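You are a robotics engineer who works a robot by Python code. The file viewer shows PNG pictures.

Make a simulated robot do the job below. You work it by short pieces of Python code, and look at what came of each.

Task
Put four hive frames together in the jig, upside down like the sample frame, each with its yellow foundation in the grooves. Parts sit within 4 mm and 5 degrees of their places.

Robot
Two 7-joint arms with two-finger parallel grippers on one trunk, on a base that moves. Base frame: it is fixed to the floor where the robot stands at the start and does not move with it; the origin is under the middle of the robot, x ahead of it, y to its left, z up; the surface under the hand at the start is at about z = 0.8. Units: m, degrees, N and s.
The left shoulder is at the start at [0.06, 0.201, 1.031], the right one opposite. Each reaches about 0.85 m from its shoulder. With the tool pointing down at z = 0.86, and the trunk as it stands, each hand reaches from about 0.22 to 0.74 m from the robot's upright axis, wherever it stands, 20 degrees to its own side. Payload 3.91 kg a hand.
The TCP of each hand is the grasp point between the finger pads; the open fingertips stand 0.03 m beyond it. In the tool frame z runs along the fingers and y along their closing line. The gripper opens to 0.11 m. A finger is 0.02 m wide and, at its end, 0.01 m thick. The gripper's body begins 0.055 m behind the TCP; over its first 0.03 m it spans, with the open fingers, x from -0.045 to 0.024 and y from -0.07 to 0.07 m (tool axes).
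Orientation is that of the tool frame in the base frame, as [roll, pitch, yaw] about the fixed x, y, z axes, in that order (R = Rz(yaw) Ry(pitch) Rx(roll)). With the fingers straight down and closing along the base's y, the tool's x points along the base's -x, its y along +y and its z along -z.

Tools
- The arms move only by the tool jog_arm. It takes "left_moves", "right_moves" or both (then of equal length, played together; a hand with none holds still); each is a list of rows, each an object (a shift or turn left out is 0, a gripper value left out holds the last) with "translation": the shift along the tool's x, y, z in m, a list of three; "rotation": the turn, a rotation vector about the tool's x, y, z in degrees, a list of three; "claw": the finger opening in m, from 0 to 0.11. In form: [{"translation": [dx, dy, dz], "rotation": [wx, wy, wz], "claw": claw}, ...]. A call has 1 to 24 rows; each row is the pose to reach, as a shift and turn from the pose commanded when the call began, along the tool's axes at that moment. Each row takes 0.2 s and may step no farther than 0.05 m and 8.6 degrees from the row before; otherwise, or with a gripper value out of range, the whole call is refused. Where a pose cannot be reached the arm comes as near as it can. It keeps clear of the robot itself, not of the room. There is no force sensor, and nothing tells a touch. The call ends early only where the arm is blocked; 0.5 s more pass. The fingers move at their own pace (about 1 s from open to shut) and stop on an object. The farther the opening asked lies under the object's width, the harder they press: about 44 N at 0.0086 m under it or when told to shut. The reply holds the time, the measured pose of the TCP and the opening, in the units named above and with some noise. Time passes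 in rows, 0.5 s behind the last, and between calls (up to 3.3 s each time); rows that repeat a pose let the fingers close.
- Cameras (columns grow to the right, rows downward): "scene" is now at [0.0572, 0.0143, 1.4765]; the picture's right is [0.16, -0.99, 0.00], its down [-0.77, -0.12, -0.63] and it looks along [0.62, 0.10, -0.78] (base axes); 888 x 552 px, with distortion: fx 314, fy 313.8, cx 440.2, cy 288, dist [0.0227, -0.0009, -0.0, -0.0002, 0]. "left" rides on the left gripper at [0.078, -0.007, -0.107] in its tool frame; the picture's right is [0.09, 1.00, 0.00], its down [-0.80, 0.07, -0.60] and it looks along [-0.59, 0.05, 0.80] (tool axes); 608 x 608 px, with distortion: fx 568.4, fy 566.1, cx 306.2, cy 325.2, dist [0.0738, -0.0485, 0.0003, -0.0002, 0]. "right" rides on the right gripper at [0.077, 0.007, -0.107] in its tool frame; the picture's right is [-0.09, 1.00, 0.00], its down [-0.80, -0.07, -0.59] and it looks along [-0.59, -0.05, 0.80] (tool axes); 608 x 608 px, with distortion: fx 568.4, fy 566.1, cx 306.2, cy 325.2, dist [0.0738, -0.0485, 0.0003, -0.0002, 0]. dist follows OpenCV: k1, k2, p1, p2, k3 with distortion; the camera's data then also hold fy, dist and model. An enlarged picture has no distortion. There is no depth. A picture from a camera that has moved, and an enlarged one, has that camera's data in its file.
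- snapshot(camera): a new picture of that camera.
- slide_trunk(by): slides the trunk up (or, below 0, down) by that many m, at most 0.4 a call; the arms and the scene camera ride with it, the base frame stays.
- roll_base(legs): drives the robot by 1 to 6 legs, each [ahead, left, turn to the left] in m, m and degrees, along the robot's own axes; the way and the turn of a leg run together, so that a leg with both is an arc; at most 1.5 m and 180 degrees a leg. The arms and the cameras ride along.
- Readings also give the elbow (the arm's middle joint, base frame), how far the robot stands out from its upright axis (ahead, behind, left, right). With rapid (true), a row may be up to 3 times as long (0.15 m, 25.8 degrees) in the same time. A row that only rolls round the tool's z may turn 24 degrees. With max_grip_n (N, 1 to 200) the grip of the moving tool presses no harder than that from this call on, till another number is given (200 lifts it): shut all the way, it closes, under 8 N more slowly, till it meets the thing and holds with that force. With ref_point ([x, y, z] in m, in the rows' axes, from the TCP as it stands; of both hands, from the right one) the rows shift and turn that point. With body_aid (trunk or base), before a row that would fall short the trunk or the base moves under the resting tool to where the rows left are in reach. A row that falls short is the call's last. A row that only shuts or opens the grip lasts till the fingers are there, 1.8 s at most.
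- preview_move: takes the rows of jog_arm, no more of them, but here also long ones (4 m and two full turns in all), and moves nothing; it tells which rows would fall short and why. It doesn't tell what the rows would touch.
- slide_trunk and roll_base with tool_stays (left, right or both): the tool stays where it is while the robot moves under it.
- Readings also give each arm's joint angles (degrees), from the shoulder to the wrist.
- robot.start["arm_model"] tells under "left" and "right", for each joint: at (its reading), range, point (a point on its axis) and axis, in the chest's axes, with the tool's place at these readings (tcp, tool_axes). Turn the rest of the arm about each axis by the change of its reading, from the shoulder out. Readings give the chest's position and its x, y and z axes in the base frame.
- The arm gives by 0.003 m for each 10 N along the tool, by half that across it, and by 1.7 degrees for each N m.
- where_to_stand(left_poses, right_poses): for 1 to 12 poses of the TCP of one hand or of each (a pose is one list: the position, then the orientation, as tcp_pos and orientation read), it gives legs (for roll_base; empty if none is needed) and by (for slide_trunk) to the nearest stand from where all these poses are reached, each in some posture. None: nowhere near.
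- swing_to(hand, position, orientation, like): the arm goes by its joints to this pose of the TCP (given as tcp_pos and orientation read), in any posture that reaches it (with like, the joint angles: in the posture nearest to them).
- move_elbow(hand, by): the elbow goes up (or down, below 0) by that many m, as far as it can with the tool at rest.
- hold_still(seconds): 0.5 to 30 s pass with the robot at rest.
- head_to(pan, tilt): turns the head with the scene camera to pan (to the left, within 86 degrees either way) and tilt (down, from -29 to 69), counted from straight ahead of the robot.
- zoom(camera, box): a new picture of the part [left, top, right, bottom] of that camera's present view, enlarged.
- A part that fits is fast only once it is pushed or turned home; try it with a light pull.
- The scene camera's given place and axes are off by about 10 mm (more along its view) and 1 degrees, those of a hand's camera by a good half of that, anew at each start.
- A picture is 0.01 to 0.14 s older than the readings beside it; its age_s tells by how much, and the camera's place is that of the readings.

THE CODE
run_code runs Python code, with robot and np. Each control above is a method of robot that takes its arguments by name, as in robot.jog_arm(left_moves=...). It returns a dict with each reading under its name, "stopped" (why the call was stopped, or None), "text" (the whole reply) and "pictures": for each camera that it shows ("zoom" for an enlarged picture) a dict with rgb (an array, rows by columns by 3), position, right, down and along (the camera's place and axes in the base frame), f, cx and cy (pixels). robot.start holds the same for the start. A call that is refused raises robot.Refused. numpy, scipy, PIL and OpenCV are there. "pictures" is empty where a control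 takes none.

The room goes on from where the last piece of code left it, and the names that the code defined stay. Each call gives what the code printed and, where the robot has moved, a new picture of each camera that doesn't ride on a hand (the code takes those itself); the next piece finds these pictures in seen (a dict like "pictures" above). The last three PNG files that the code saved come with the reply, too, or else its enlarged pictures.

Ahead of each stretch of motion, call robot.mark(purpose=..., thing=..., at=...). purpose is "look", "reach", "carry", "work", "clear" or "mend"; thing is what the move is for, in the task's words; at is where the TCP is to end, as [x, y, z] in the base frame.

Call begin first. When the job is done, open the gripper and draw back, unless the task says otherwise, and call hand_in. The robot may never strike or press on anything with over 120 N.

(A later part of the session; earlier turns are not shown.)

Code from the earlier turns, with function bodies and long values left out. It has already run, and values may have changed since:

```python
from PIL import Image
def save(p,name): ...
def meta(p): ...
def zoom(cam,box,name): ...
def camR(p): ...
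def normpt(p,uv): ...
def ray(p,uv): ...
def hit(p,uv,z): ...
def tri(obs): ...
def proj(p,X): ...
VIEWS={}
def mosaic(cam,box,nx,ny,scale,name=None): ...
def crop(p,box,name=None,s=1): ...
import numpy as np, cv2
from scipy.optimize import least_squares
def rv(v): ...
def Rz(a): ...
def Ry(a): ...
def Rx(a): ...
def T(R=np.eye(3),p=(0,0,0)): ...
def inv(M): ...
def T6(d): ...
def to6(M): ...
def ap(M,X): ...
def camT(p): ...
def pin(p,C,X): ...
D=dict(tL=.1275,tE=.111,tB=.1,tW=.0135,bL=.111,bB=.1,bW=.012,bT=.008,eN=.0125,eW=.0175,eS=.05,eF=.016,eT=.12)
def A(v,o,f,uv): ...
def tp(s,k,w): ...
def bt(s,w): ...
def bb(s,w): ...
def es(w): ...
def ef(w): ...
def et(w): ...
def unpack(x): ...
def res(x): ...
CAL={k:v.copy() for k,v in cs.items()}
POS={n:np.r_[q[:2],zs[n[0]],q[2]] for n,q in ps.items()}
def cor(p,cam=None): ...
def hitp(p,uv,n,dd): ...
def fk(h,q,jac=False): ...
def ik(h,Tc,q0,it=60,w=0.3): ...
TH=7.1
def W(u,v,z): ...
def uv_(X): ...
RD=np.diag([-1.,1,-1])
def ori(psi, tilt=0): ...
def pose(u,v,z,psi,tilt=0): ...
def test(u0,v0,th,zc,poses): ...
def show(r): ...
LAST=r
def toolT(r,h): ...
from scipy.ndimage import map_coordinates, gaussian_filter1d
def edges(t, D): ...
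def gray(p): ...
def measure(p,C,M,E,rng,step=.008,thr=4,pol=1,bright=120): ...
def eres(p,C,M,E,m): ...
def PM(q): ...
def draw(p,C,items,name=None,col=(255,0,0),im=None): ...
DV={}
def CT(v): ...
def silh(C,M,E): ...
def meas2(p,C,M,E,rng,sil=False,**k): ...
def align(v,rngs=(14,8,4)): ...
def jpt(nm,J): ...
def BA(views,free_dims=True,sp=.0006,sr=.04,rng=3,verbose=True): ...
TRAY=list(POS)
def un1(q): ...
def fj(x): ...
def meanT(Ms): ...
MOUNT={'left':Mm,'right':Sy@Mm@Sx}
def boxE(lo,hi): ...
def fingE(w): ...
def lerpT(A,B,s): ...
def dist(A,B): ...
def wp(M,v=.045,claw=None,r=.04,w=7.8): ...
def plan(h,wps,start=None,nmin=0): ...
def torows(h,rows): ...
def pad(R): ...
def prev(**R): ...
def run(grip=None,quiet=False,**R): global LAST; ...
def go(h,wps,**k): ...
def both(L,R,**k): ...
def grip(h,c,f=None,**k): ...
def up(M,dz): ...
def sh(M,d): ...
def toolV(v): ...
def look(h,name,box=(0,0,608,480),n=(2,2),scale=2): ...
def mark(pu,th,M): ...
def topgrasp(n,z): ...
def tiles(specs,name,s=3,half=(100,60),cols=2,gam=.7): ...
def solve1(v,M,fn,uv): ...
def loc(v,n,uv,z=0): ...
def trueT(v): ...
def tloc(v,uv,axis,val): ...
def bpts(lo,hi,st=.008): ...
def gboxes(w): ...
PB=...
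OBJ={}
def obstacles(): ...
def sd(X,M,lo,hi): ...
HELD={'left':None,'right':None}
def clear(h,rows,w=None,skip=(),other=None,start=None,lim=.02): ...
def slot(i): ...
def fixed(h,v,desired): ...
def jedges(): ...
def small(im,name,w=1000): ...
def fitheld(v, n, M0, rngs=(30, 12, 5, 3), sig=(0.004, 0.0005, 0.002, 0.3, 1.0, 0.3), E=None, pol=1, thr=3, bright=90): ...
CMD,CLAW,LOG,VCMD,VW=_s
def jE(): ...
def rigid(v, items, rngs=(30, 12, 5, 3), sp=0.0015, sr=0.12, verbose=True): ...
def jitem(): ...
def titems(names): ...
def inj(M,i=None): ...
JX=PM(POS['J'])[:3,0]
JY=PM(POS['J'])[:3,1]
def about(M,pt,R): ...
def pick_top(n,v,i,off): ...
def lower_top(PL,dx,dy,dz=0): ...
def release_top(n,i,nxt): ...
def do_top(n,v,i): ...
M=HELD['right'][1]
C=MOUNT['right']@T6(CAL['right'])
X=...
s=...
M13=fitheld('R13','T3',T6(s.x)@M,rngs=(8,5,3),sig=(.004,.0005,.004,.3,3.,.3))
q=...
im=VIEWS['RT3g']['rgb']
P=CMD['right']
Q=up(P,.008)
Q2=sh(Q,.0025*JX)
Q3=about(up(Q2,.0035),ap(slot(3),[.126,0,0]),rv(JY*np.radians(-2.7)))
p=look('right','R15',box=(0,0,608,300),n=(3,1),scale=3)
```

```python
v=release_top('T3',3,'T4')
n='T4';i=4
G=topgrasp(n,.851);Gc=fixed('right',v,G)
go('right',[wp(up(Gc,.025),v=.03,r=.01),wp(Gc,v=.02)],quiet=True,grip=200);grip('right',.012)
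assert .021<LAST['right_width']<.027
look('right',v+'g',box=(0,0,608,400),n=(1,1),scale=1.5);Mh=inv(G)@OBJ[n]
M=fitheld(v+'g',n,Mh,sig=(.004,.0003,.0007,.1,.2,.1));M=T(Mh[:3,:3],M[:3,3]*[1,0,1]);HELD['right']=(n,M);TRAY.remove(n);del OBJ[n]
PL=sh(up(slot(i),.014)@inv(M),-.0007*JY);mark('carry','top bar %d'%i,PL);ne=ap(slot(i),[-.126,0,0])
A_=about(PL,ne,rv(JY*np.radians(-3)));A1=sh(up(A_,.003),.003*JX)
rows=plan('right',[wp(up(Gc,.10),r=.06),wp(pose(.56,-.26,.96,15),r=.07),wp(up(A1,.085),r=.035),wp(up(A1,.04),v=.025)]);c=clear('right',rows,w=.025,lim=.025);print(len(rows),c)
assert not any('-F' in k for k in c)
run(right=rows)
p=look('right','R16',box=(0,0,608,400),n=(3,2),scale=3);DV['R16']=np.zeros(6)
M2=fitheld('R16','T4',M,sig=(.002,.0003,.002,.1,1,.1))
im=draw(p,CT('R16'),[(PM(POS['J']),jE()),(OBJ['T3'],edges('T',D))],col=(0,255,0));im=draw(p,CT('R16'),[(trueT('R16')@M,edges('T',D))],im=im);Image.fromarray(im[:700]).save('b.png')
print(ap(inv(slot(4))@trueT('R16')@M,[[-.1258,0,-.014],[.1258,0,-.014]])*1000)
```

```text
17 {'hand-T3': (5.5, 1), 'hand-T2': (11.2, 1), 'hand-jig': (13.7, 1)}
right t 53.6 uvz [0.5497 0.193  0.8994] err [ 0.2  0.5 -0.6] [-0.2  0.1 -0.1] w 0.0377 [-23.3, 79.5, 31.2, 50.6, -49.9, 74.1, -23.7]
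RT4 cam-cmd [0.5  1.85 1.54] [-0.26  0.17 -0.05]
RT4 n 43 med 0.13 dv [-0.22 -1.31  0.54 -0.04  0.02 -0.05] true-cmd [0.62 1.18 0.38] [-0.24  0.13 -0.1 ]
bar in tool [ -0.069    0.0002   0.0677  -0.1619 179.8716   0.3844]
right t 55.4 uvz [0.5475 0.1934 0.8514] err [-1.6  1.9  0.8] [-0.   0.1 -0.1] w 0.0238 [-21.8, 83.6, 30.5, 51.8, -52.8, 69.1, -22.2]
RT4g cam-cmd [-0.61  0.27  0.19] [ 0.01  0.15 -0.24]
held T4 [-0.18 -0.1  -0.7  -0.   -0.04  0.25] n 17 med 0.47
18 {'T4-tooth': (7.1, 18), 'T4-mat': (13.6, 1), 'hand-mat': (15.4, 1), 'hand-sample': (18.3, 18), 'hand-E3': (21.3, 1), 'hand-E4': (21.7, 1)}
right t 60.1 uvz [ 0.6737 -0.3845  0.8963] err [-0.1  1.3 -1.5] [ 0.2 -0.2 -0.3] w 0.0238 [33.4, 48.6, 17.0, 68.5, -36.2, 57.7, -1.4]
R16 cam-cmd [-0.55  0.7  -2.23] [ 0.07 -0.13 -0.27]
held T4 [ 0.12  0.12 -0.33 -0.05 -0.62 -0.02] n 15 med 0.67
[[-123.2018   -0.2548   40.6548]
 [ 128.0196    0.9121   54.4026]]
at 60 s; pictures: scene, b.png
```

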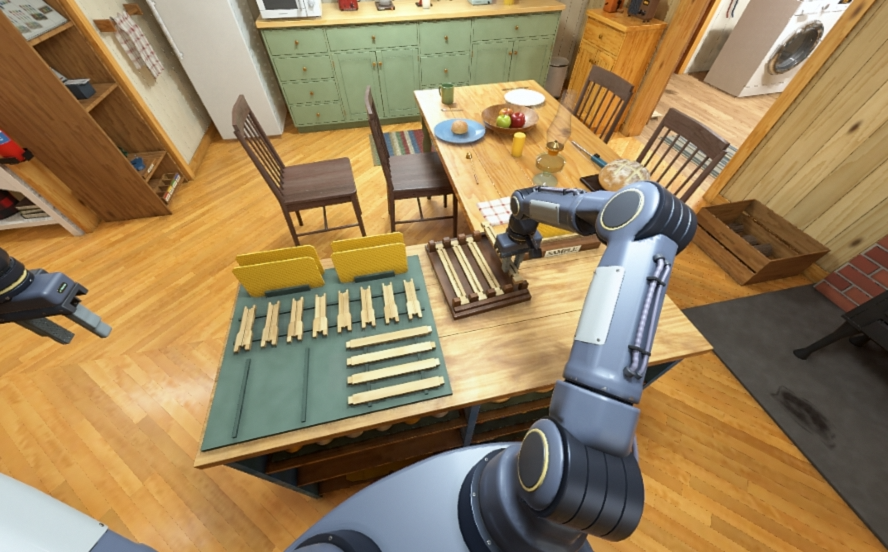

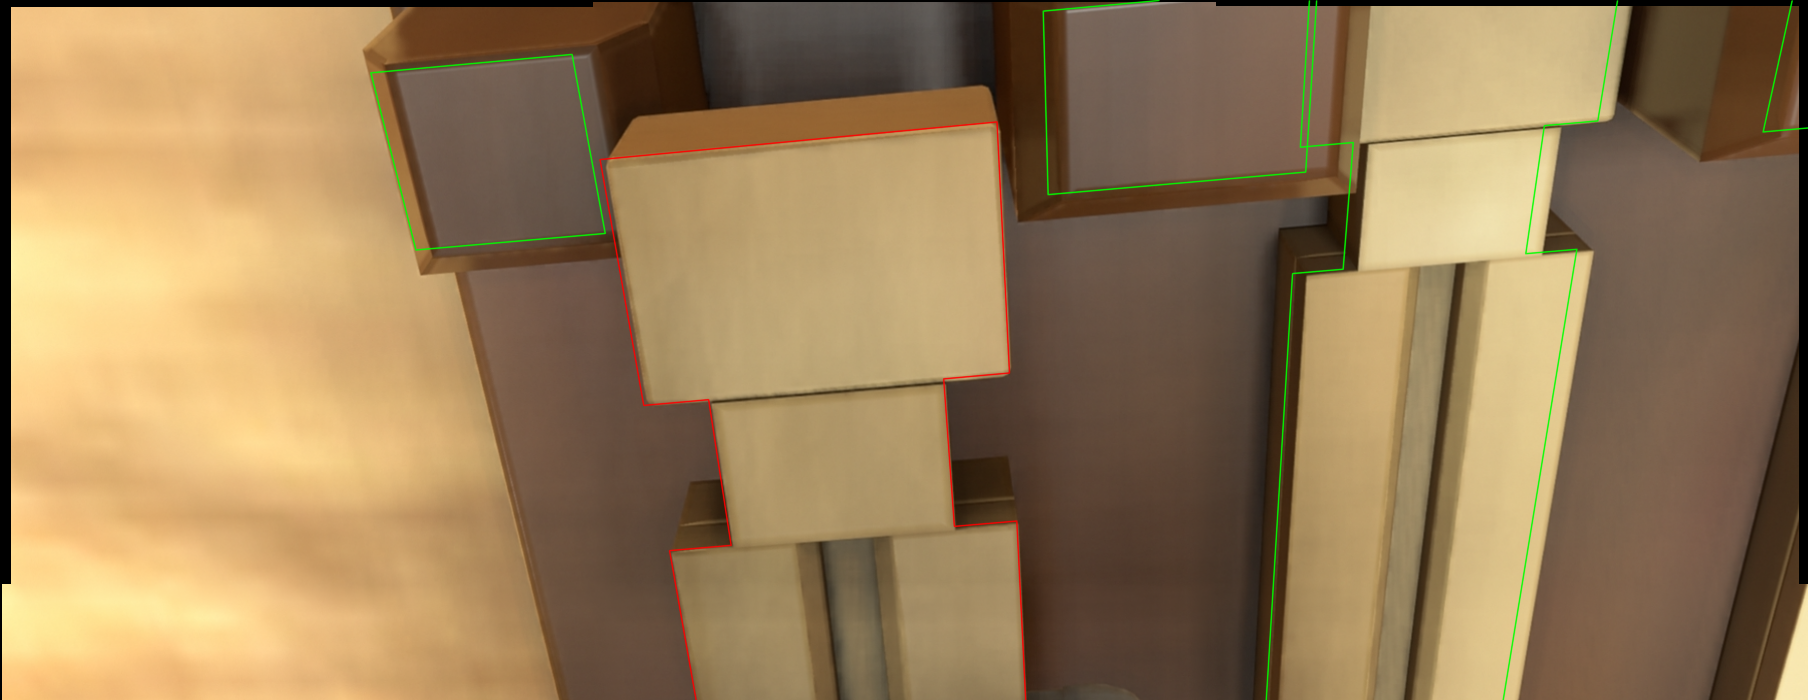

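```python
def adj(M): return sh(about(M,ne,Rz(-.2)),.0018*JY)
A1=adj(A1);A2=sh(adj(up(A_,.003)),-.0018*JX);B_=sh(adj(up(PL,.0005)),-.0016*JX)
run(right=[(up(A1,z),None) for z in(.039,.03,.02,.01,.002)])
p=look('right','R17',box=(0,0,608,300),n=(3,1),scale=3);DV['R17']=np.zeros(6)
im=draw(p,CT('R17'),[(trueT('R17')@M,edges('T',D))]);small(im[:600],'a.png',1000)
M2=fitheld('R17','T4',M,sig=(.002,.0003,.004,.1,2,.1))
if np.abs(M2[:3,3]-M[:3,3])[0]<.0015 and abs(LAST['right_tcp_pos'][2]-CMD['right'][2,3])<.003:
    run(right=[(A2,None)]*2+[(lerpT(A2,B_,s),None) for s in(.3,.65,1)])
    p=look('right','R18',box=(0,0,608,300),n=(3,1),scale=3);DV['R18']=np.zeros(6)
    im=draw(p,CT('R18'),[(trueT('R18')@M,edges('T',D))]);small(im[:600],'b.png',1000)
    z=zoom('scene',[460,220,505,252],'c.png')
```

```text
right t 61.9 uvz [ 0.6736 -0.3836  0.8591] err [-0.1  0.6 -0.7] [ 0.1 -0.  -0.5] w 0.0238 [33.6, 52.2, 15.5, 68.4, -37.0, 54.0, -0.8]
R17 cam-cmd [-0.26 -0.35  0.22] [ 0.09 -0.1  -0.35]
held T4 [ 0.26 -0.01 -0.88 -0.02 -0.68  0.14] n 10 med 0.46
right t 63.3 uvz [ 0.6711 -0.385   0.8538] err [ 0.2 -0.5  1.3] [-0.  -0.3 -0.5] w 0.0238 [33.2, 53.9, 15.1, 65.9, -36.6, 57.2, -1.5]
R18 cam-cmd [ 0.81 -0.12  2.17] [-0.05 -0.25 -0.41]
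at 63 s; pictures: scene, a.png, b.png, c.png
```

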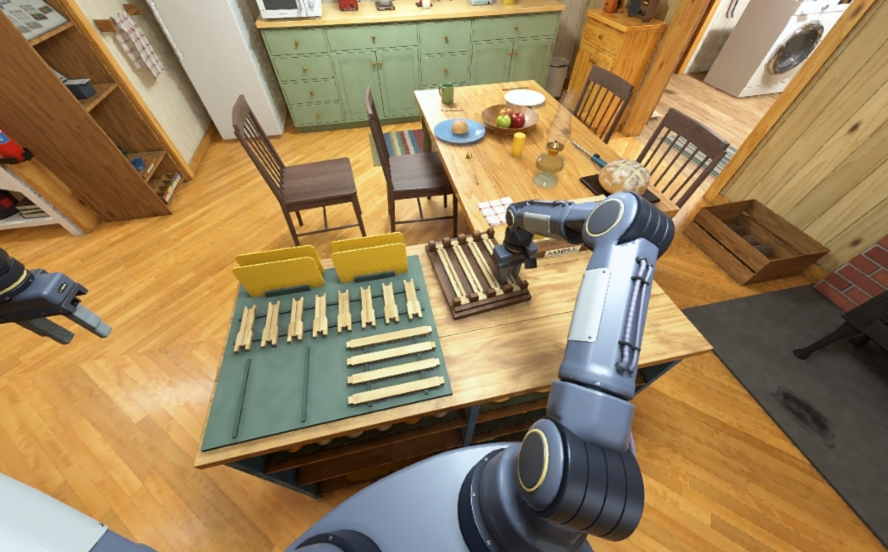

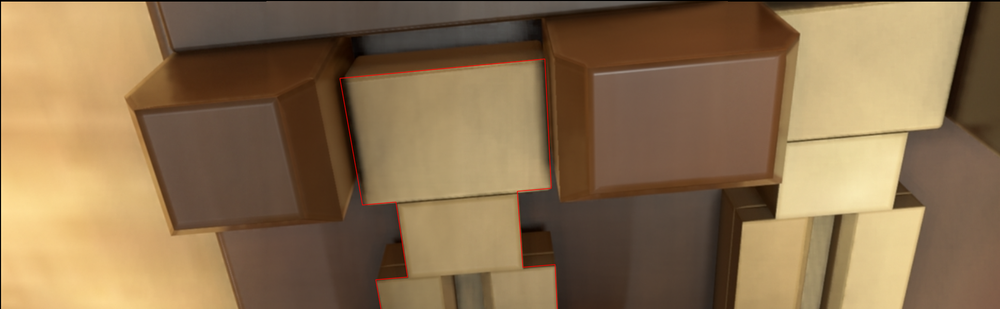

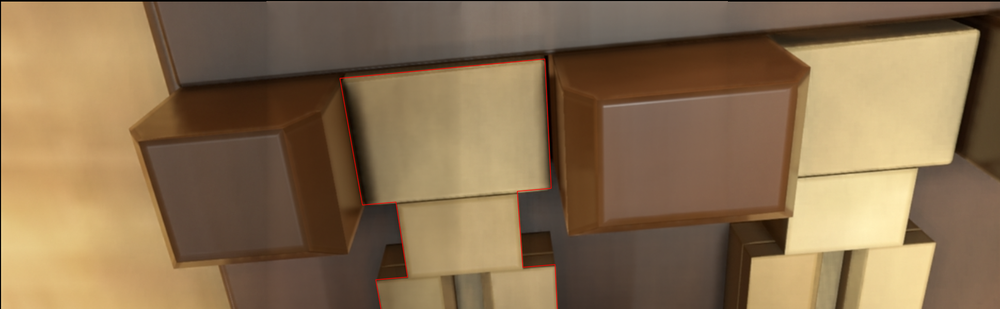

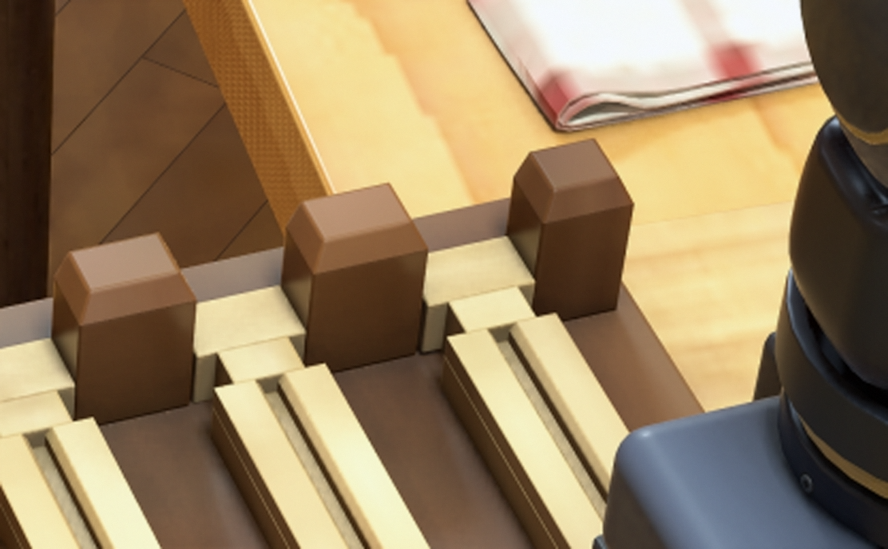

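```python
print([loc('L0','E3',q,-.01) for q in((840,815),(840,838),(860,1048),(860,1062))])
def ebar(i,far,dz=0):
    s=1 if far else -1;R=np.array([[0,0,1.],[0,s,0],[-s,0,0]]).T
    return slot(i)@T(R,[s*.1001,0,.014+dz])
print(np.linalg.det(ebar(1,1)[:3,:3]),np.linalg.det(ebar(1,0)[:3,:3]))
GL=T(RD,[.030,0,.0185])          # left tool in end-bar frame
def GRf(far):
    if far: Bm=ebar(1,1);R=ori(POS['J'][3]-TH,25);s=.095
    else: Bm=ebar(1,0);R=ori(POS['J'][3]-TH,0);s=.112
    return T(Bm[:3,:3].T@R,[s,0,-.005])
GR={1:GRf(1),0:GRf(0)}
Ch=T(np.array(LAST['chest axes']).T,LAST['chest position'])
def chk(h,M,q0=None):
    q,e,m=ik(h,inv(Ch)@M,LAST[h+'_joint angles'] if q0 is None else q0);E,pts,_=fk(h,q,True);return ('X' if e>.002 else '')+str(np.round(q).astype(int).tolist())+' m%d'%m.min()+' el'+str(np.round(uv_(ap(Ch,pts[3])),2))
for i in(4,1):
    for far in(1,0): print(i,far,chk('right',ebar(i,far,.025)@GR[far]))
for n in('E8','E1'):print(n,chk('left',PM(POS[n])@GL))
for far,u,v,z,phi in((1,.55,-.05,1.0,-30),(1,.55,-.02,1.0,-45),(1,.58,-.05,.98,-20),(0,.5,-.05,1.0,-90),(0,.5,-.05,1.0,-75)):
    HL=pose(u,v,z,phi,65);HR=HL@inv(GL)@GR[far];print(far,phi,uv_(HR[:3,3]),uv_(HR[:3,2]),'\n  L',chk('left',HL),'\n  R',chk('right',HR))
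```

```text
[array([ 14.16  , -30.7504, -10.    ]), array([ 20.9408, -31.1297, -10.    ]), array([ 89.4865, -29.4111, -10.    ]), array([ 94.5051, -29.6569, -10.    ])]
0.9999999999999999 0.9999999999999999
4 1 [22, 66, 11, 25, -23, 59, -14] m22 el[ 0.45 -0.34  1.18]
4 0 [23, 37, 0, 73, -21, 63, -9] m51 el[ 0.36 -0.37  1.32]
1 1 [8, 62, 5, 43, -29, 49, 7] m41 el[ 0.45 -0.28  1.22]
1 0 [6, 38, 2, 83, -25, 60, 12] m55 el[ 0.37 -0.31  1.33]
E8 [-32, 87, -3, 37, -15, 68, 30] m31 el[0.39 0.05 1.17]
E1 [7, 67, -7, 50, -15, 61, -12] m47 el[0.37 0.29 1.2 ]
1 -30 [ 0.5922 -0.0744  1.049 ] [-0. -0. -1.] 
  L [-33, 46, -5, 118, -4, -37, -13] m33 el[0.28 0.15 1.36] 
  R [-22, 38, -10, 79, -14, 69, 60] m46 el[ 0.34 -0.22  1.37]
1 -45 [ 0.5845 -0.0545  1.049 ] [-0.  0. -1.] 
  L [11, 49, 35, 116, -15, -20, -41] m35 el[0.3  0.32 1.28] 
  R [-29, 40, -17, 79, -9, 68, 74] m46 el[ 0.33 -0.19  1.37]
1 -20 [ 0.6258 -0.0667  1.029 ] [ 0.  0. -1.] 
  L [-46, 54, -18, 113, 8, -39, -6] m39 el[0.28 0.08 1.35] 
  R [-19, 45, -7, 71, -15, 70, 49] m45 el[ 0.37 -0.21  1.34]
0 -90 [ 0.5    -0.106   1.0644] [ 0.      0.4226 -0.9063] 
  L [25, 65, 56, 99, -6, 34, -84] m52 el[0.32 0.38 1.18] 
  R [28, 21, 42, 106, -13, 54, -63] m45 el[ 0.28 -0.38  1.37]
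0 -75 [ 0.5145 -0.104   1.0644] [-0.1094  0.4082 -0.9063] 
  L [27, 62, 56, 110, -11, 14, -72] m42 el[0.31 0.39 1.19] 
  R [28, 28, 44, 98, -15, 63, -75] m51 el[ 0.31 -0.38  1.35]
at 63 s; pictures: none, as the robot has not moved
```

```python
GL=T(RD,[.030,0,.022])
release_top('T4',4,None)
P=CMD['right'];HLh=up(PM(POS['E8'])@GL,.045)
Lw=[wp(up(HLh,.07),claw=.05,r=.06),wp(HLh,v=.03)];Rw=[wp(up(P,.07),r=.04),wp(pose(.63,-.33,1.05,0),claw=.045)]
mark('reach','end bar 1',up(HLh,-.045))
a,b=plan('left',Lw),plan('right',Rw);print(len(a),clear('left',a,w=.05,other=b,lim=.04),clear('right',b,lim=.03))
run(left=a,right=b)
look('left','LE8');rigid('LE8',titems(['E8','E7','E6','B4']));print('bar in tool',to6(inv(trueT('LE8'))@PM(POS['E8'])@GL))
p=look('right','RJ',n=(3,3),scale=3)
im=draw(p,CT('RJ'),[(PM(POS['J']),jE())]+[(OBJ[f'T{i}'],edges('T',D)) for i in(1,2,3,4)],col=(0,255,0));small(im,'b.png',1200)
```

```text
17 {'hand-E8': (37.7, 17), 'hand-E7': (38.3, 17)} {'hand-T4': (5.6, 1), 'hand-T3': (9.3, 1), 'hand-jig': (14.8, 1), 'hand-sample': (16.7, 1)}
left t 69.4 uvz [ 0.6348 -0.093   0.898 ] err [-2.1  0.1  2.4] [-0.3  0.1 -0.1] w 0.0504 [-32.8, 80.8, 0.9, 39.9, -18.8, 71.6, 31.5]
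right t 69.4 uvz [ 0.6309 -0.3298  1.0497] err [ 0.9  0.2 -0.3] [ 0.1 -0.2  0. ] w 0.0449 [24.7, 31.2, 18.6, 74.3, -30.7, 74.5, 8.5]
LE8 cam-cmd [-2.37 -0.39  1.53] [-0.28  0.17 -0.13]
LE8 n 53 med 0.09 dv [-0.53  0.23 -1.31 -0.05 -0.03  0.04] true-cmd [-2.81 -1.03  2.78] [-0.28  0.12 -0.09]
bar in tool [-0.0029  0.0008  0.0478  0.2814 -0.1238  0.0852]
RJ cam-cmd [ 0.69 -0.65 -0.47] [ 0.02 -0.24  0.01]
at 69 s; pictures: scene, b.png
```

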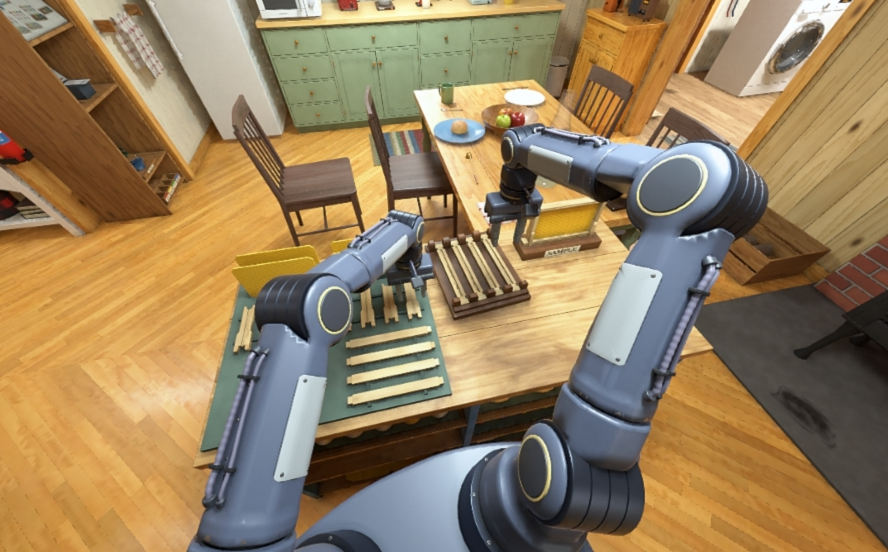

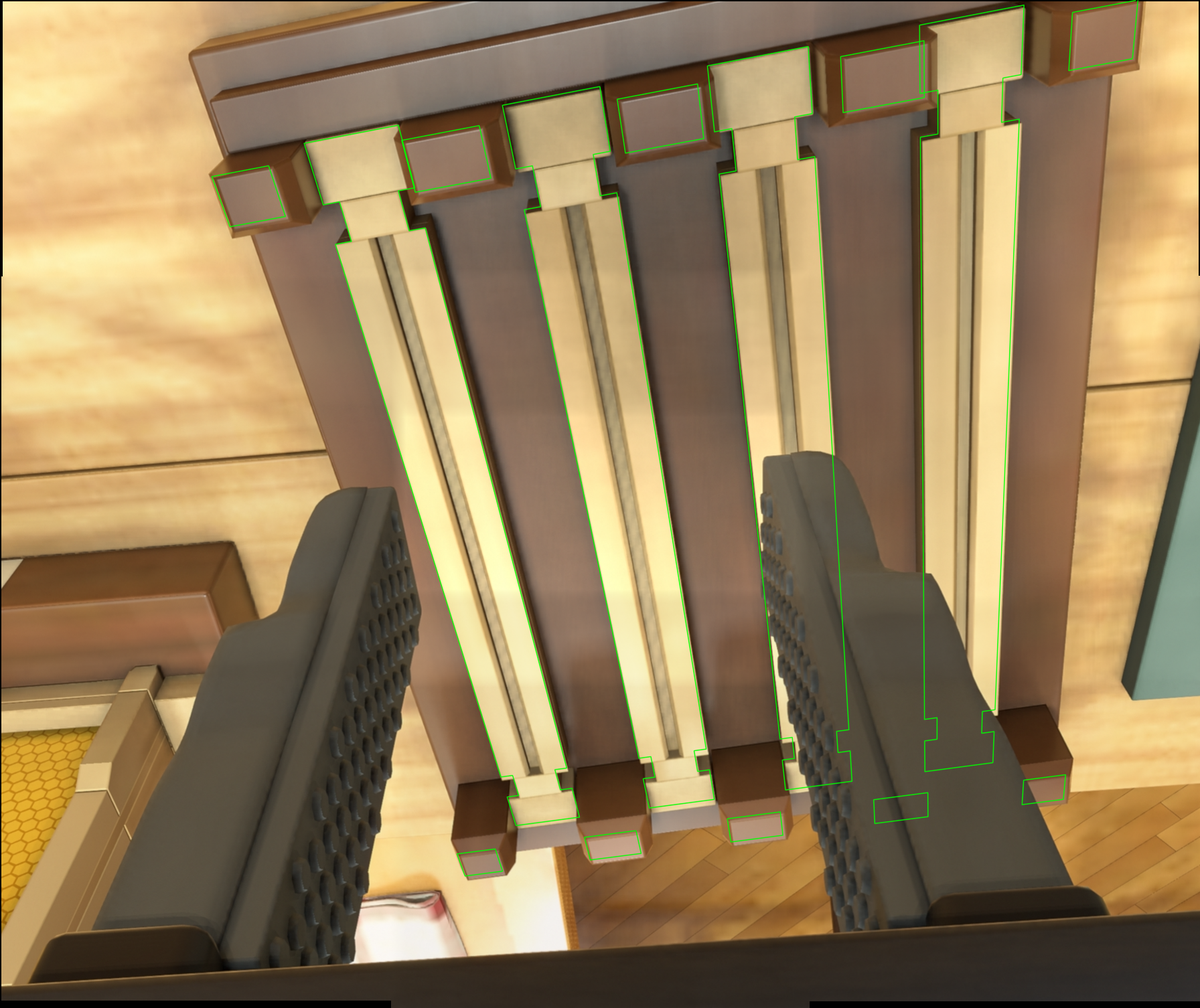

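```python
def fitobjs(v,names,rngs=(6,4,3),extra=()):
    p=VIEWS[v];x=np.r_[DV.get(v,np.zeros(6)),np.concatenate([POS[n][[0,1,3]] for n in names])];x0=x.copy()
    Cf=lambda x:camT(p)@T6(x[:6])@T6(CAL[p['cam']]);Mf=lambda x,k:T(Rz(x[8+3*k]),[x[6+3*k],x[7+3*k],POS[names[k]][2]]);E=edges('T',D)
    for rng in rngs:
        ms=[meas2(p,Cf(x),Mf(x,k),E,rng,bright=90,thr=3) for k in range(len(names))];me=[(M,E_,meas2(p,Cf(x),M,E_,rng,**kw)) for M,E_,kw in extra]
        s=least_squares(lambda x:np.r_[np.concatenate([eres(p,Cf(x),Mf(x,k),E,m) for k,m in enumerate(ms)]+[eres(p,Cf(x),*a)*.5 for a in me]),x[:3]/.001,x[3:6]/.08,(x-x0)[6:]/np.tile([.001,.001,.3],len(names))*.5],x,loss='soft_l1',f_scale=.7,x_scale=[.001]*3+[.1]*3+[.001,.001,.3]*len(names));x=s.x
    DV[v]=x[:6];print(v,np.round(x[:6]*[1000,1000,1000,1,1,1],2),np.median(np.abs(s.fun)).round(2))
    for k,n in enumerate(names): POS[n]=np.r_[x[6+3*k:8+3*k],POS[n][2],x[8+3*k]];OBJ[n]=PM(POS[n]);print(n,inj(OBJ[n],int(n[1])))
for i in(1,2,3,4): POS[f'T{i}']=np.r_[OBJ[f'T{i}'][:3,3],POS['J'][3]]
fitobjs('RJ',['T1','T2','T3','T4'],extra=[jitem()])
def retrack(h,since=0,apply=True):
    L=[(c[h],toolT(r,h)) for c,r in LOG[since:]];L=[a for i,a in enumerate(L) if i==0 or dist(a[0],L[i-1][0])[0]>.02]
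    L+=[(VCMD[v],trueT(v)) for v in VCMD if VIEWS[v]['cam']==h and v in DV and np.any(DV[v]) and v not in OLDV]
    c0=CMD[h][:3,3].copy();Xf=lambda x:T(p=c0)@T6(x)@T(p=-c0)
    def f(x): return np.concatenate([np.r_[(b[:3,3]-(Xf(x)@a)[:3,3])/.001,to6(inv(Xf(x)@a)@b)[3:]/.13] for a,b in L])
    s=least_squares(f,np.zeros(6),loss='soft_l1',x_scale=[.001]*3+[.1]*3);print(h,len(L),np.round(s.x*[1000,1000,1000,1,1,1],2),np.round(np.std(s.fun.reshape(-1,6),0)*[1,1,1,.13,.13,.13],2))
    if apply:
        X=Xf(s.x);CMD[h]=X@CMD[h]
        for c,r in LOG: c[h]=X@c[h]
        for v in VCMD:
            if VIEWS[v]['cam']==h: VCMD[v]=X@VCMD[v]
OLDV=set()
retrack('left');retrack('right')
```

```text
RJ [-0.4  -0.61  1.59  0.12 -0.08  0.01] 0.31
T1 [ 0.16 -0.67 14.    0.    0.    0.02]
T2 [-0.43 -0.46 14.    0.    0.    0.05]
T3 [ 0.18 -0.36 14.    0.    0.    0.  ]
T4 [-0.88 -0.26 14.    0.    0.   -0.01]
left 5 [-1.56  0.18  0.64  0.07  0.09  0.02] [0.65 0.85 1.33 0.1  0.05 0.04]
right 22 [ 0.39  0.87 -0.46  0.03 -0.03  0.07] [1.31 0.8  1.15 0.13 0.2  0.15]
at 69 s; pictures: none, as the robot has not moved
```

```python
def pick_end(n,v):
    G=PM(POS[n])@GL;Gc=fixed('left',v,G)
    go('left',[wp(up(Gc,.025),v=.03,r=.01),wp(Gc,v=.02)],quiet=True);grip('left',.022)
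    assert .031<LAST['left_width']<.037
    look('left',v+'g',n=(2,2),scale=2);M=fitheld(v+'g',n,inv(GL),sig=(.004,.0003,.003,.2,.4,.2));HELD['left']=(n,M);TRAY.remove(n);del OBJ[n];return M
M=pick_end('E8','LE8')
small(draw(VIEWS['LE8g'],MOUNT['left']@T6(CAL['left']),[(M,edges('E',D))]),'a.png',800)
def ho_rows(far,pre=0.0):
    HLp=pose(.55,-.04,1.0,-30,65) if far else pose(.5,-.05,1.0,-80,65)
    Bw=HLp@HELD['left'][1];HR=Bw@GR[far];ax=Bw[:3,0]
    Lw=[wp(up(CMD['left'],.07),r=.05),wp(HLp)]
    return Lw,HLp,Bw,HR,ax
Lw,HLp,Bw,HR,ax=ho_rows(1)
Rw=[wp(sh(up(HR,.07),ax*.05),r=.04),wp(up(HR,.065),v=.03)]
n_=max(len(plan('left',Lw)),len(plan('right',Rw)));a=plan('left',Lw,nmin=n_);b=plan('right',Rw,nmin=n_)
print(n_,clear('left',a,w=.035,other=b,lim=.05),clear('right',b,lim=.04));print(prev(left=a,right=b))
```

```text
left t 71.1 uvz [ 0.6379 -0.0923  0.8491] err [-0.3 -0.5  0.7] [-0.1  0.  -0. ] w 0.0338 [-31.2, 85.7, 0.5, 38.6, -18.9, 67.3, 30.9]
LE8g cam-cmd [0.27 0.46 0.78] [-0.03  0.03 -0.15]
held E8 [ 1.72 -0.03 -1.27  0.01  0.21 -0.02] n 23 med 0.09
11 {'E8-otherhand': (10.1, 11), 'E8-mat': (12.3, 1), 'hand-mat': (13.2, 1), 'hand-E7': (16.6, 1), 'E8-E7': (26.9, 1), 'E8-table': (30.8, 1), 'hand-table': (31.7, 1), 'E8-B4': (31.8, 1), 'hand-otherhand': (35.8, 5), 'E8-F1': (44.1, 1)} {}
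every row is in reach
at 71 s; pictures: scene, a.png
```

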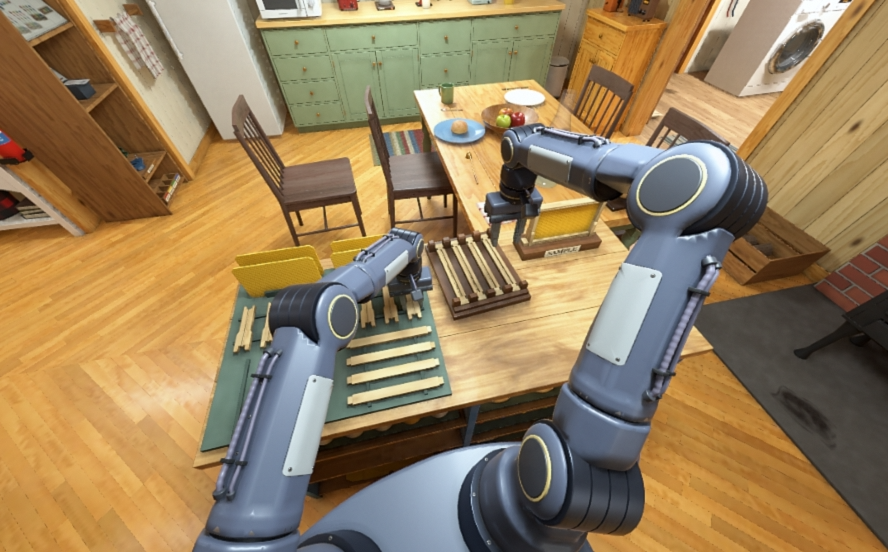

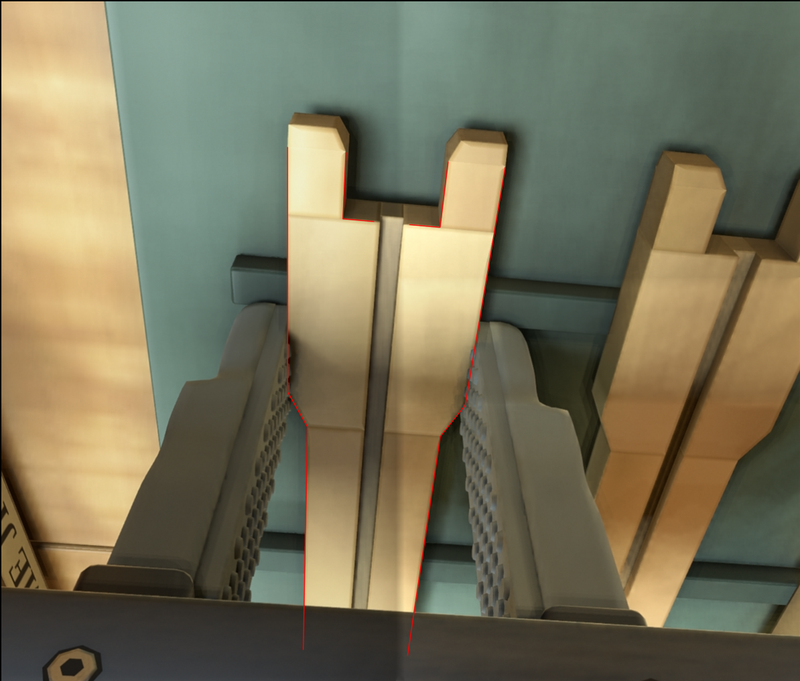

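```python
mark('carry','end bar 1',HLp);run(left=a,right=b)
look('left','Lh1');M=fitheld('Lh1','E8',HELD['left'][1],sig=(.004,.0003,.003,.3,2,.3));HELD['left']=('E8',M)
p=look('right','Rh1');Bw=toolV('Lh1')@M
im=draw(p,CT('Rh1'),[(Bw,edges('E',D))]);small(im,'a.png',900)
z=zoom('scene',[280,200,480,380],'b.png')
```

```text
left t 74.4 uvz [ 0.5502 -0.0403  1.0021] err [ 0.2 -0.3  2.1] [-0.1  0.1  0.2] w 0.0338 [-65.4, 57.3, -46.8, 119.4, -24.7, -45.9, 32.8]
right t 74.4 uvz [ 0.5939 -0.0642  1.1118] err [0.4 0.9 0.5] [ 0.1 -0.  -0.2] w 0.0449 [-9.3, 37.2, 17.2, 70.8, -28.7, 83.2, 69.5]
Lh1 cam-cmd [ 0.81 -0.97  1.  ] [0.   0.11 0.26]
held E8 [-1.64 -0.19  2.41  0.08  0.41  0.05] n 12 med 0.11
Rh1 cam-cmd [1.23 0.39 0.8 ] [ 0.05 -0.05 -0.06]
at 74 s; pictures: scene, a.png, b.png
```

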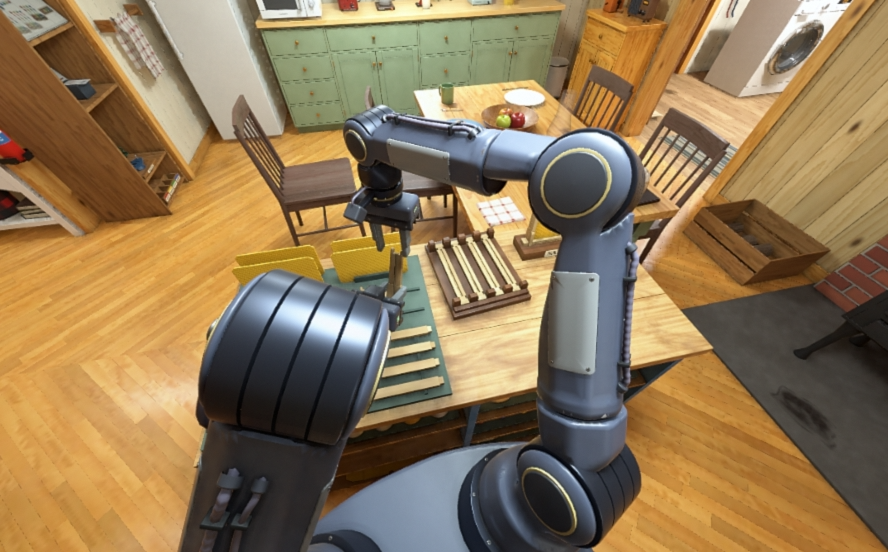

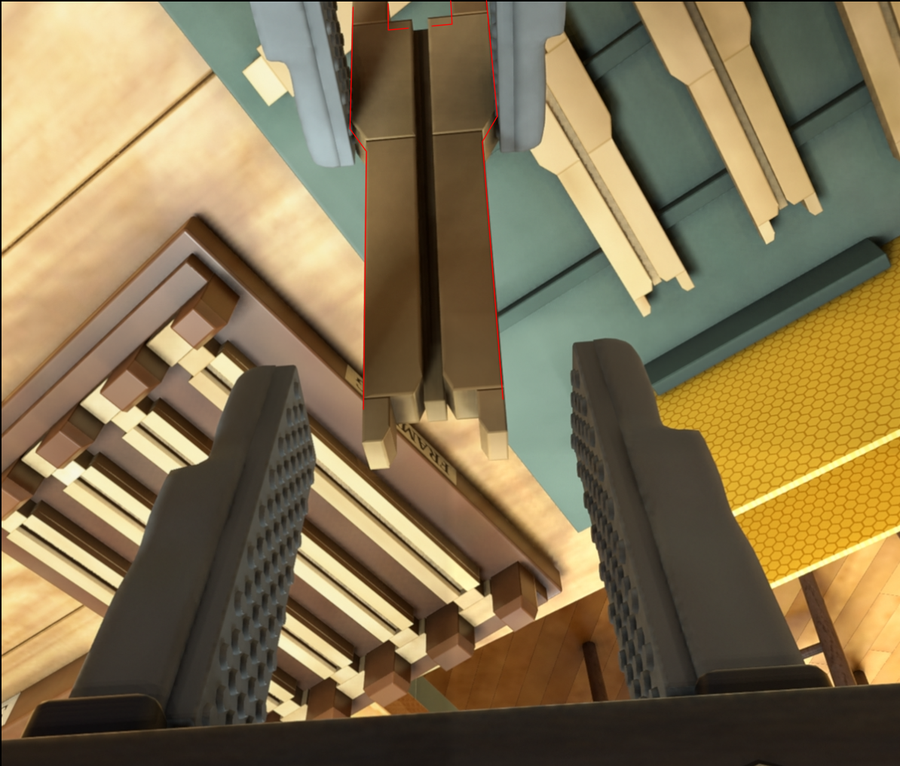

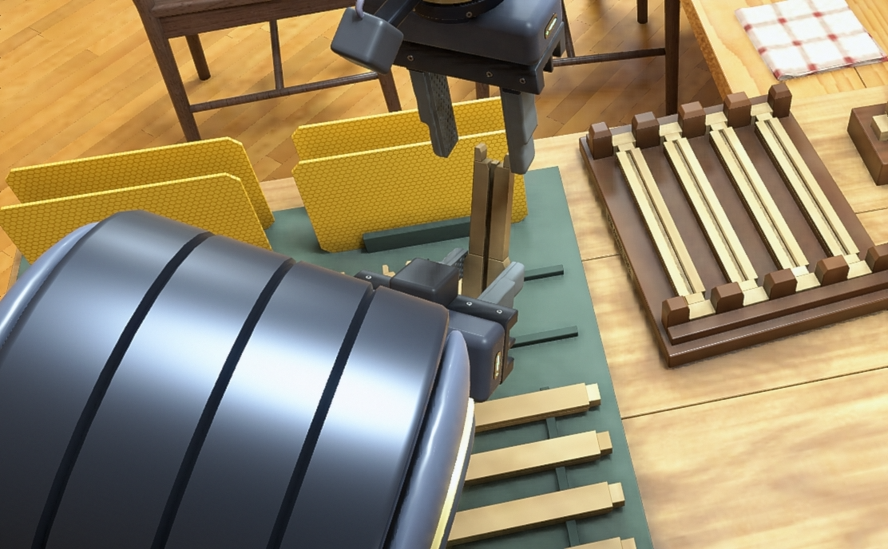

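```python
lib9=r'''
def prism(pts,z0,z1,skip=(),vert=True):
    # pts counter-clockwise; returns edges with the normals of their two faces
    E=[];N=[];n=len(pts);nr=[]
    for i in range(n):
        d=np.subtract(pts[(i+1)%n],pts[i]);nr.append(np.array([d[1],-d[0],0])/np.linalg.norm(d))
    for i in range(n):
        if i in skip: continue
        a,b=pts[i],pts[(i+1)%n]
        E+=[((*a,z1),(*b,z1)),((*a,z0),(*b,z0))];N+=[(nr[i],(0,0,1)),(nr[i],(0,0,-1))]
        if vert and (i-1)%n not in skip and np.cross(nr[i-1],nr[i])[2]>.5: E.append(((*a,z0),(*a,z1)));N.append((nr[i-1],nr[i]))
    return E,N
def model(t):
    if t=='E':
        Wd,N_,Fi=D['eW'],D['eN'],D['eI']
        h=[(0,-Fi),(-.0118,-Fi),(-.0118,-Wd),(.036,-Wd),(.0442,-N_),(.126,-N_),(.126,-.0095),(.1235,-.0082),(.116,-.0082)]
        pts=h+[(x,-y) for x,y in h[::-1]];E,N=prism(pts,-.01,0,skip=(1,8,15))
        for s in(1,-1):
            E+=[((.0442,s*.003,0),(.0442,s*N_,0)),((.0442,s*.003,-.01),(.0442,s*N_,-.01)),((.002,s*.002,0),(.11,s*.002,0))];N+=[((0,0,1),)*2,((0,0,-1),)*2,((0,0,1),)*2]
            E+=[((.116,s*.0045,0),(.116,s*.0082,0))];N+=[((0,0,1),)*2]
            for z in(-.002,-.008): E.append(((-.014,s*.0102,z),(-.014,s*Wd,z)));N.append(((-1,0,0),(-.707,0,.707 if z>-.005 else -.707)))
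        occ=[((0,-Wd,-.01),(.036,Wd,0)),((.036,-N_,-.01),(.116,N_,0))]+[((-.0118,y0,-.01),(0,y1,0)) for y0,y1 in((-Wd,-Fi),(Fi,Wd))]+[((.116,y0,-.01),(.126,y1,0)) for y0,y1 in((-N_,-.0085),(.0085,N_))]
    if t in 'TB':
        pts=[tuple(e[0][:2]) for e in edges(t,D)];H=.014 if t=='T' else .01;E,N=prism(pts,-H,0,vert=False)
        if t=='T':
            occ=[((-D['tB'],-D['tW'],-H),(D['tB'],D['tW'],0)),((-D['tL'],-D['tN'],-H),(D['tL'],D['tN'],0)),((D['tE'],-D['tW'],-H),(D['tL'],D['tW'],0)),((-D['tL'],-D['tW'],-H),(-D['tE'],D['tW'],0))]
            k=[i for i,e in enumerate(E) if e[0][2]==0];E=[E[i] for i in k];N=[N[i] for i in k]
            for s in(1,-1): E.append(((s*D['tE'],-.007,0),(s*D['tE'],.007,0)));N.append(((0,0,1),)*2)
        else: occ=[((-D['bB'],-D['bW'],-H),(D['bB'],D['bW'],0)),((-D['bL'],-D['bT'],-H),(D['bL'],D['bT'],0))]
    return np.array(E,float),np.array(N,float),occ
MOD={t:model(t) for t in 'ETB'}
def blocked(c,X,M,lo,hi,m):
    Mi=inv(M);o=ap(Mi,c);d=ap(Mi,X)-o;d[np.abs(d)<1e-12]=1e-12
    t1=(np.array(lo)-m-o)/d;t2=(np.array(hi)+m-o)/d;a=np.minimum(t1,t2).max(1);b=np.maximum(t1,t2).min(1)
    return (a<b)&(a<.997)&(b>0)
def samples(p,C,M,t,occs=(),step=.003):
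    E,N,occ=MOD[t];c=ap(inv(M),C[:3,3]);P0=[];Dd=[]
    for (a,b),n in zip(E,N):
        vdir=c-(a+b)/2;vdir/=np.linalg.norm(vdir)
        if (n@vdir).max()<.02: continue
        L=np.linalg.norm(b-a);k=int(np.clip(L/step,1,30));s=(np.arange(k)+.5)/k;P0.append(a+(b-a)*s[:,None]);Dd.append(np.tile((b-a)/L,(k,1)))
    P0=np.concatenate(P0);Dd=np.concatenate(Dd);X=ap(M,P0);ok=(X-C[:3,3])@C[:3,2]>.03
    for lo,hi in occ: ok&=~blocked(C[:3,3],X,M,lo,hi,-.0003)
    for Mo,lo,hi,m in occs: ok&=~blocked(C[:3,3],X,Mo,lo,hi,m)
    x=pin(p,C,X);H,Wd=p['rgb'].shape[:2];ok&=(x[:,0]>14)&(x[:,0]<Wd-14)&(x[:,1]>12)&(x[:,1]<H-14)
    d=pin(p,C,ap(M,P0+Dd*.001))-x;ln=np.linalg.norm(d,axis=1);ok&=ln>.5;d/=np.maximum(ln,1e-9)[:,None]
    return P0[ok],np.c_[-d[:,1],d[:,0]][ok]
def profiles(p,x,n,rng):
    if 'lg' not in p: p['lg']=[cv2.GaussianBlur(np.log(p['rgb'][...,k].astype(np.float32)+25),(0,0),.9) for k in range(3)]
    ts=np.arange(-rng-1,rng+1.01,.5);ss=np.linspace(-3,3,5);Q=x[:,None,None]+ts[None,:,None,None]*n[:,None,None]+ss[None,None,:,None]*np.c_[n[:,1],-n[:,0]][:,None,None]
    g=np.sqrt(sum(np.gradient(map_coordinates(im,[Q[...,1],Q[...,0]],order=1,mode='nearest').mean(2),.5,axis=1)**2 for im in p['lg']))
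    return ts,g
def gfit(p,items,par,sig,stages=(12,6,3,1.5),x0=None):
    # items: list of (points, normals, fn(x)->pixels); soft assignment of each sample to gradient peaks
    x=np.zeros(len(sig)) if x0 is None else np.array(x0,float);sig=np.array(sig,float);s_=p['f']/1705
    nrm=np.concatenate([it[1] for it in items]);F=lambda x:np.concatenate([it[2](x) for it in items])
    if len(nrm)<4: return x,sig,0,0
    px=F(x);rng=int(max(stages)*s_*3)+4;ts,g=profiles(p,px,nrm,rng)
    pk=(g[:,1:-1]>=g[:,:-2])&(g[:,1:-1]>g[:,2:])&(g[:,1:-1]>.012);wt=np.where(pk,np.minimum(g[:,1:-1]/.08,1),0)
    den=g[:,:-2]-2*g[:,1:-1]+g[:,2:];tt=ts[1:-1]+.25*(g[:,:-2]-g[:,2:])/np.minimum(den,-1e-9)*pk
    J=np.stack([((F(x+np.eye(len(x))[k]*sig[k]*.01)-px)*nrm).sum(1)/.01 for k in range(len(x))],1);xi=x.copy()
    def em(z,st):
        for s in st:
            s=max(s*s_,.7)
            for it in range(6):
                r=tt-(J@z)[:,None];w=wt*np.exp(-r*r/2/s/s);W_=w.sum(1)+1e-9;m=(w*tt).sum(1)/W_;c=W_/(W_+.15)/(s*s)/3
                A=(J*c[:,None]).T@J+np.eye(len(z));z=np.linalg.solve(A,J.T@(c*m)-xi/sig)
        r=tt-(J@z)[:,None];sc=(wt*np.exp(-r*r/2/s/s)).max(1);return z,A,sc.sum()/3-.5*((z+xi/sig)**2).sum(),sc.mean()
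    rs=np.random.RandomState(0);best=max([em(np.zeros(len(x)),stages)]+[em(rs.randn(len(x))*.7,stages[1+k%2:]) for k in range(14)],key=lambda a:a[2])
    return xi+best[0]*sig,np.sqrt(np.diag(np.linalg.inv(best[1])))*sig,len(nrm),best[3]
K6=np.array([1000,1000,1000,1,1,1])
def handocc(M,w,m=.0005): return [(M,lo,hi,m) for lo,hi in gboxes(w)[:7]]
def held2(v,n,M0,sig=(.002,.0004,.002,.3,1.,.3),occs=(),stages=(12,6,3,1.5),pivot=None):
    p=VIEWS[v];h=p['cam'];C=MOUNT[h]@T6(CAL[h]);P0,nr=samples(p,C,M0,n[0],handocc(np.eye(4),VW[v]+.002,.0003)+list(occs))
    Tp=T(p=[0,0,0] if pivot is None else pivot);Mx=lambda x:Tp@T6(x)@inv(Tp)@M0
    x,sd_,k,q=gfit(p,[(P0,nr,lambda x:pin(p,C,ap(Mx(x),P0)))],None,sig,stages)
    print(v,'held',n,np.round(x*K6,2),'sd',np.round(sd_*K6,2),'n',k,'q%.2f'%q);return Mx(x)
def teeth():
    return [(M,lo,hi,.002) for n,M,lo,hi in obstacles() if n=='tooth']
def locate(v,names,sig=(.0012,)*3+(.08,)*3,stages=(12,6,3,1.5),step=.004):
    p=VIEWS[v];h=p['cam'];DV[v]=np.zeros(6);C=CT(v);Mt=trueT(v);oc=handocc(Mt,VW[v],.002)+teeth()
    if HELD[h]: oc+=[(Mt@HELD[h][1],lo,hi,.002) for lo,hi in PB[HELD[h][0][0]]]
    its=[]
    for n in names:
        o2=oc+[(M,lo,hi,.001) for k,M in OBJ.items() if k!=n for lo,hi in PB[k[0]]]
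        P0,nr=samples(p,C,OBJ[n],n[0],o2,step);X=ap(OBJ[n],P0);its.append((P0,nr,lambda x,X=X:pin(p,camT(p)@T6(x)@T6(CAL[h]),X)))
    x,sd_,k,q=gfit(p,its,None,sig,stages);DV[v]=x;M=trueT(v)
    print(v,'dv',np.round(x*K6,2),'sd',np.round(sd_[:3]*1000,2),'n',k,'q%.2f'%q,'true-cmd',np.round(uv_(M[:3,3]-VCMD[v][:3,3])*1000,2),np.round(to6(inv(VCMD[v])@M)[3:],2))
def dots(v,C,items,im=None,col=(255,0,0)):
    p=VIEWS[v];im=(255*(p['rgb']/255.)**.75).astype(np.uint8) if im is None else im
    for M,t in items:
        P0,_=samples(p,C,M,t,step=.0015)
        for x in pin(p,C,ap(M,P0)): cv2.circle(im,(int(x[0]*16),int(x[1]*16)),20,col,-1,cv2.LINE_AA,4)
    return im
def CM(h): return MOUNT[h]@T6(CAL[h])
'''
open('lib9.py','w').write(lib9);exec(lib9)
M0=held2('LE8g','E8',inv(GL));M1=held2('Lh1','E8',M0);print(to6(M0),to6(M1))
Mr0=inv(toolV('Rh1'))@toolV('Lh1')@M1
Mr=held2('Rh1','E8',Mr0,sig=(.0015,.0015,.0015,.3,.5,.3),occs=handocc(inv(toolV('Rh1'))@toolV('Lh1'),.035),pivot=[0,0,.08])
small(dots('Rh1',CM('right'),[(Mr,'E')])[:650,350:850],'a.png',700);small(dots('Lh1',CM('left'),[(M1,'E')])[:,300:900],'b.png',500)
```

```text
LE8g held E8 [ 1.76 -0.03 -1.31 -0.    0.32 -0.02] sd [0.12 0.1  0.2  0.24 0.3  0.04] n 154 q0.88
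Lh1 held E8 [-0.28 -0.04  0.52 -0.06  0.07  0.02] sd [0.11 0.1  0.19 0.24 0.29 0.04] n 154 q0.85
[   0.0319   -0.        0.0205   -0.0382 -179.6844    0.0012] [   0.0316   -0.0001    0.021    -0.0097 -179.6193    0.0988]
Rh1 held E8 [-0.21 -0.04 -0.2   0.06 -0.09  0.1 ] sd [0.17 0.05 0.36 0.12 0.15 0.23] n 174 q0.83
at 74 s; pictures: a.png, b.png
```

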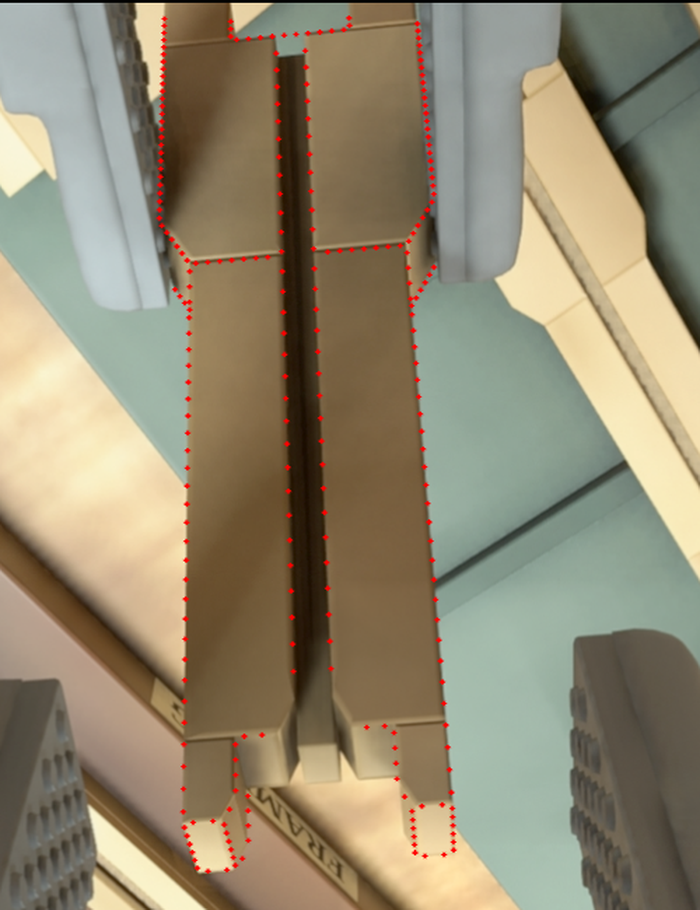

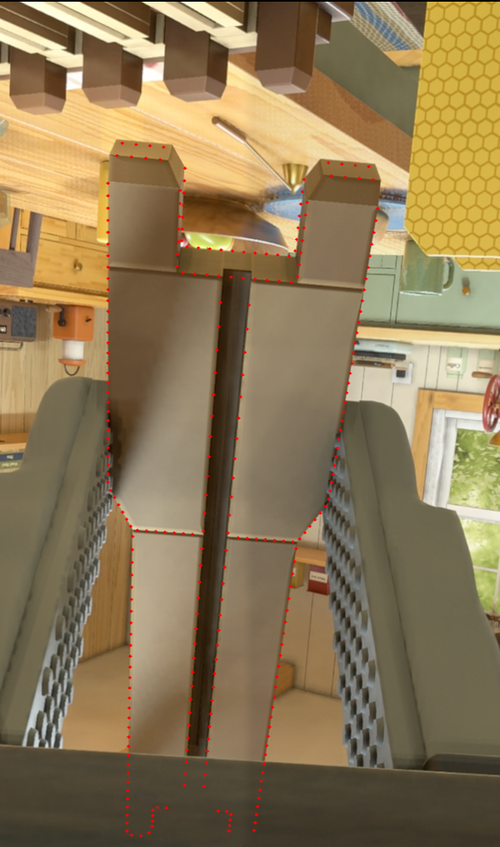

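```python
HR=CMD['right']@Mr@GR[1];mark('reach','end bar 1',HR)
go('right',[wp(up(HR,.04),v=.03,r=.01),wp(HR,v=.025)]);grip('right',.012)
assert .024<LAST['right_width']<.029
grip('left',.05,quiet=True);HELD['left']=None
look('right','Rg1');M=held2('Rg1','E8',inv(GR[1]),sig=(.002,.0004,.002,.3,.7,.3),occs=handocc(inv(CMD['right'])@CMD['left'],.05));HELD['right']=('E8',M)
def etarget(i,far):
    s=1 if far else -1;R=np.array([[0,0,1.],[0,s,0],[-s,0,0]]).T
    return OBJ[f'T{i}']@T(R,[s*.10005,0,0])
def carry_rows(i,far,nxt):
    s=1 if far else -1;PL=etarget(i,far)@inv(HELD['right'][1]);H=sh(up(PL,.023),-s*.004*JX)
    Rw=[wp(sh(up(H,.075),-s*.03*JX),r=.05),wp(sh(up(H,.025),-s*.004*JX),v=.03,r=.01),wp(H,v=.02)]
    Lb=CMD['left']@T(p=[0,0,-.05])
    if nxt: HLh=up(PM(POS[nxt])@GL,.045);Lw=[wp(Lb,r=.04,v=.03),wp(up(HLh,.06),r=.05),wp(HLh,v=.03)]
    else: Lw=[wp(Lb,r=.04,v=.03),wp(LPARK)]
    n_=max(len(plan('left',Lw)),len(plan('right',Rw)));a=plan('left',Lw,nmin=n_);b=plan('right',Rw,nmin=n_)
    print(n_,clear('left',a,other=b,lim=.03),clear('right',b,w=.027,other=a,lim=.025));return a,b,PL
a,b,PL=carry_rows(4,1,'E7');print(prev(left=a,right=b))
```

```text
right t 75.6 uvz [ 0.5954 -0.0669  1.0459] err [ 1.7  0.3 -0.5] [0.1 0.1 0.1] w 0.0449 [-6.0, 39.9, 17.1, 78.2, -30.8, 73.2, 71.5]
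right t 76.4 uvz [ 0.5954 -0.0672  1.0463] err [ 1.6 -0.  -0.1] [0.  0.1 0.2] w 0.0264 [-5.9, 39.9, 17.1, 78.2, -30.7, 73.2, 71.4]
Rg1 cam-cmd [ 0.04 -0.02  1.2 ] [ 0.01  0.1  -0.06]
Rg1 held E8 [ 1.43 -0.1  -0.12  0.05 -0.29 -0.01] sd [0.17 0.04 0.22 0.11 0.15 0.23] n 177 q0.80
13 {} {'E8-tooth': (8.4, 13), 'E8-T4': (9.0, 13), 'E8-otherhand': (19.3, 1), 'hand-sample': (20.2, 13), 'E8-jig': (23.0, 13), 'E8-T3': (23.8, 13), 'E8-rail': (24.6, 13)}
every row is in reach
at 77 s; pictures: scene, 319_zoom.png, 320_zoom.png, 321_zoom.png
```

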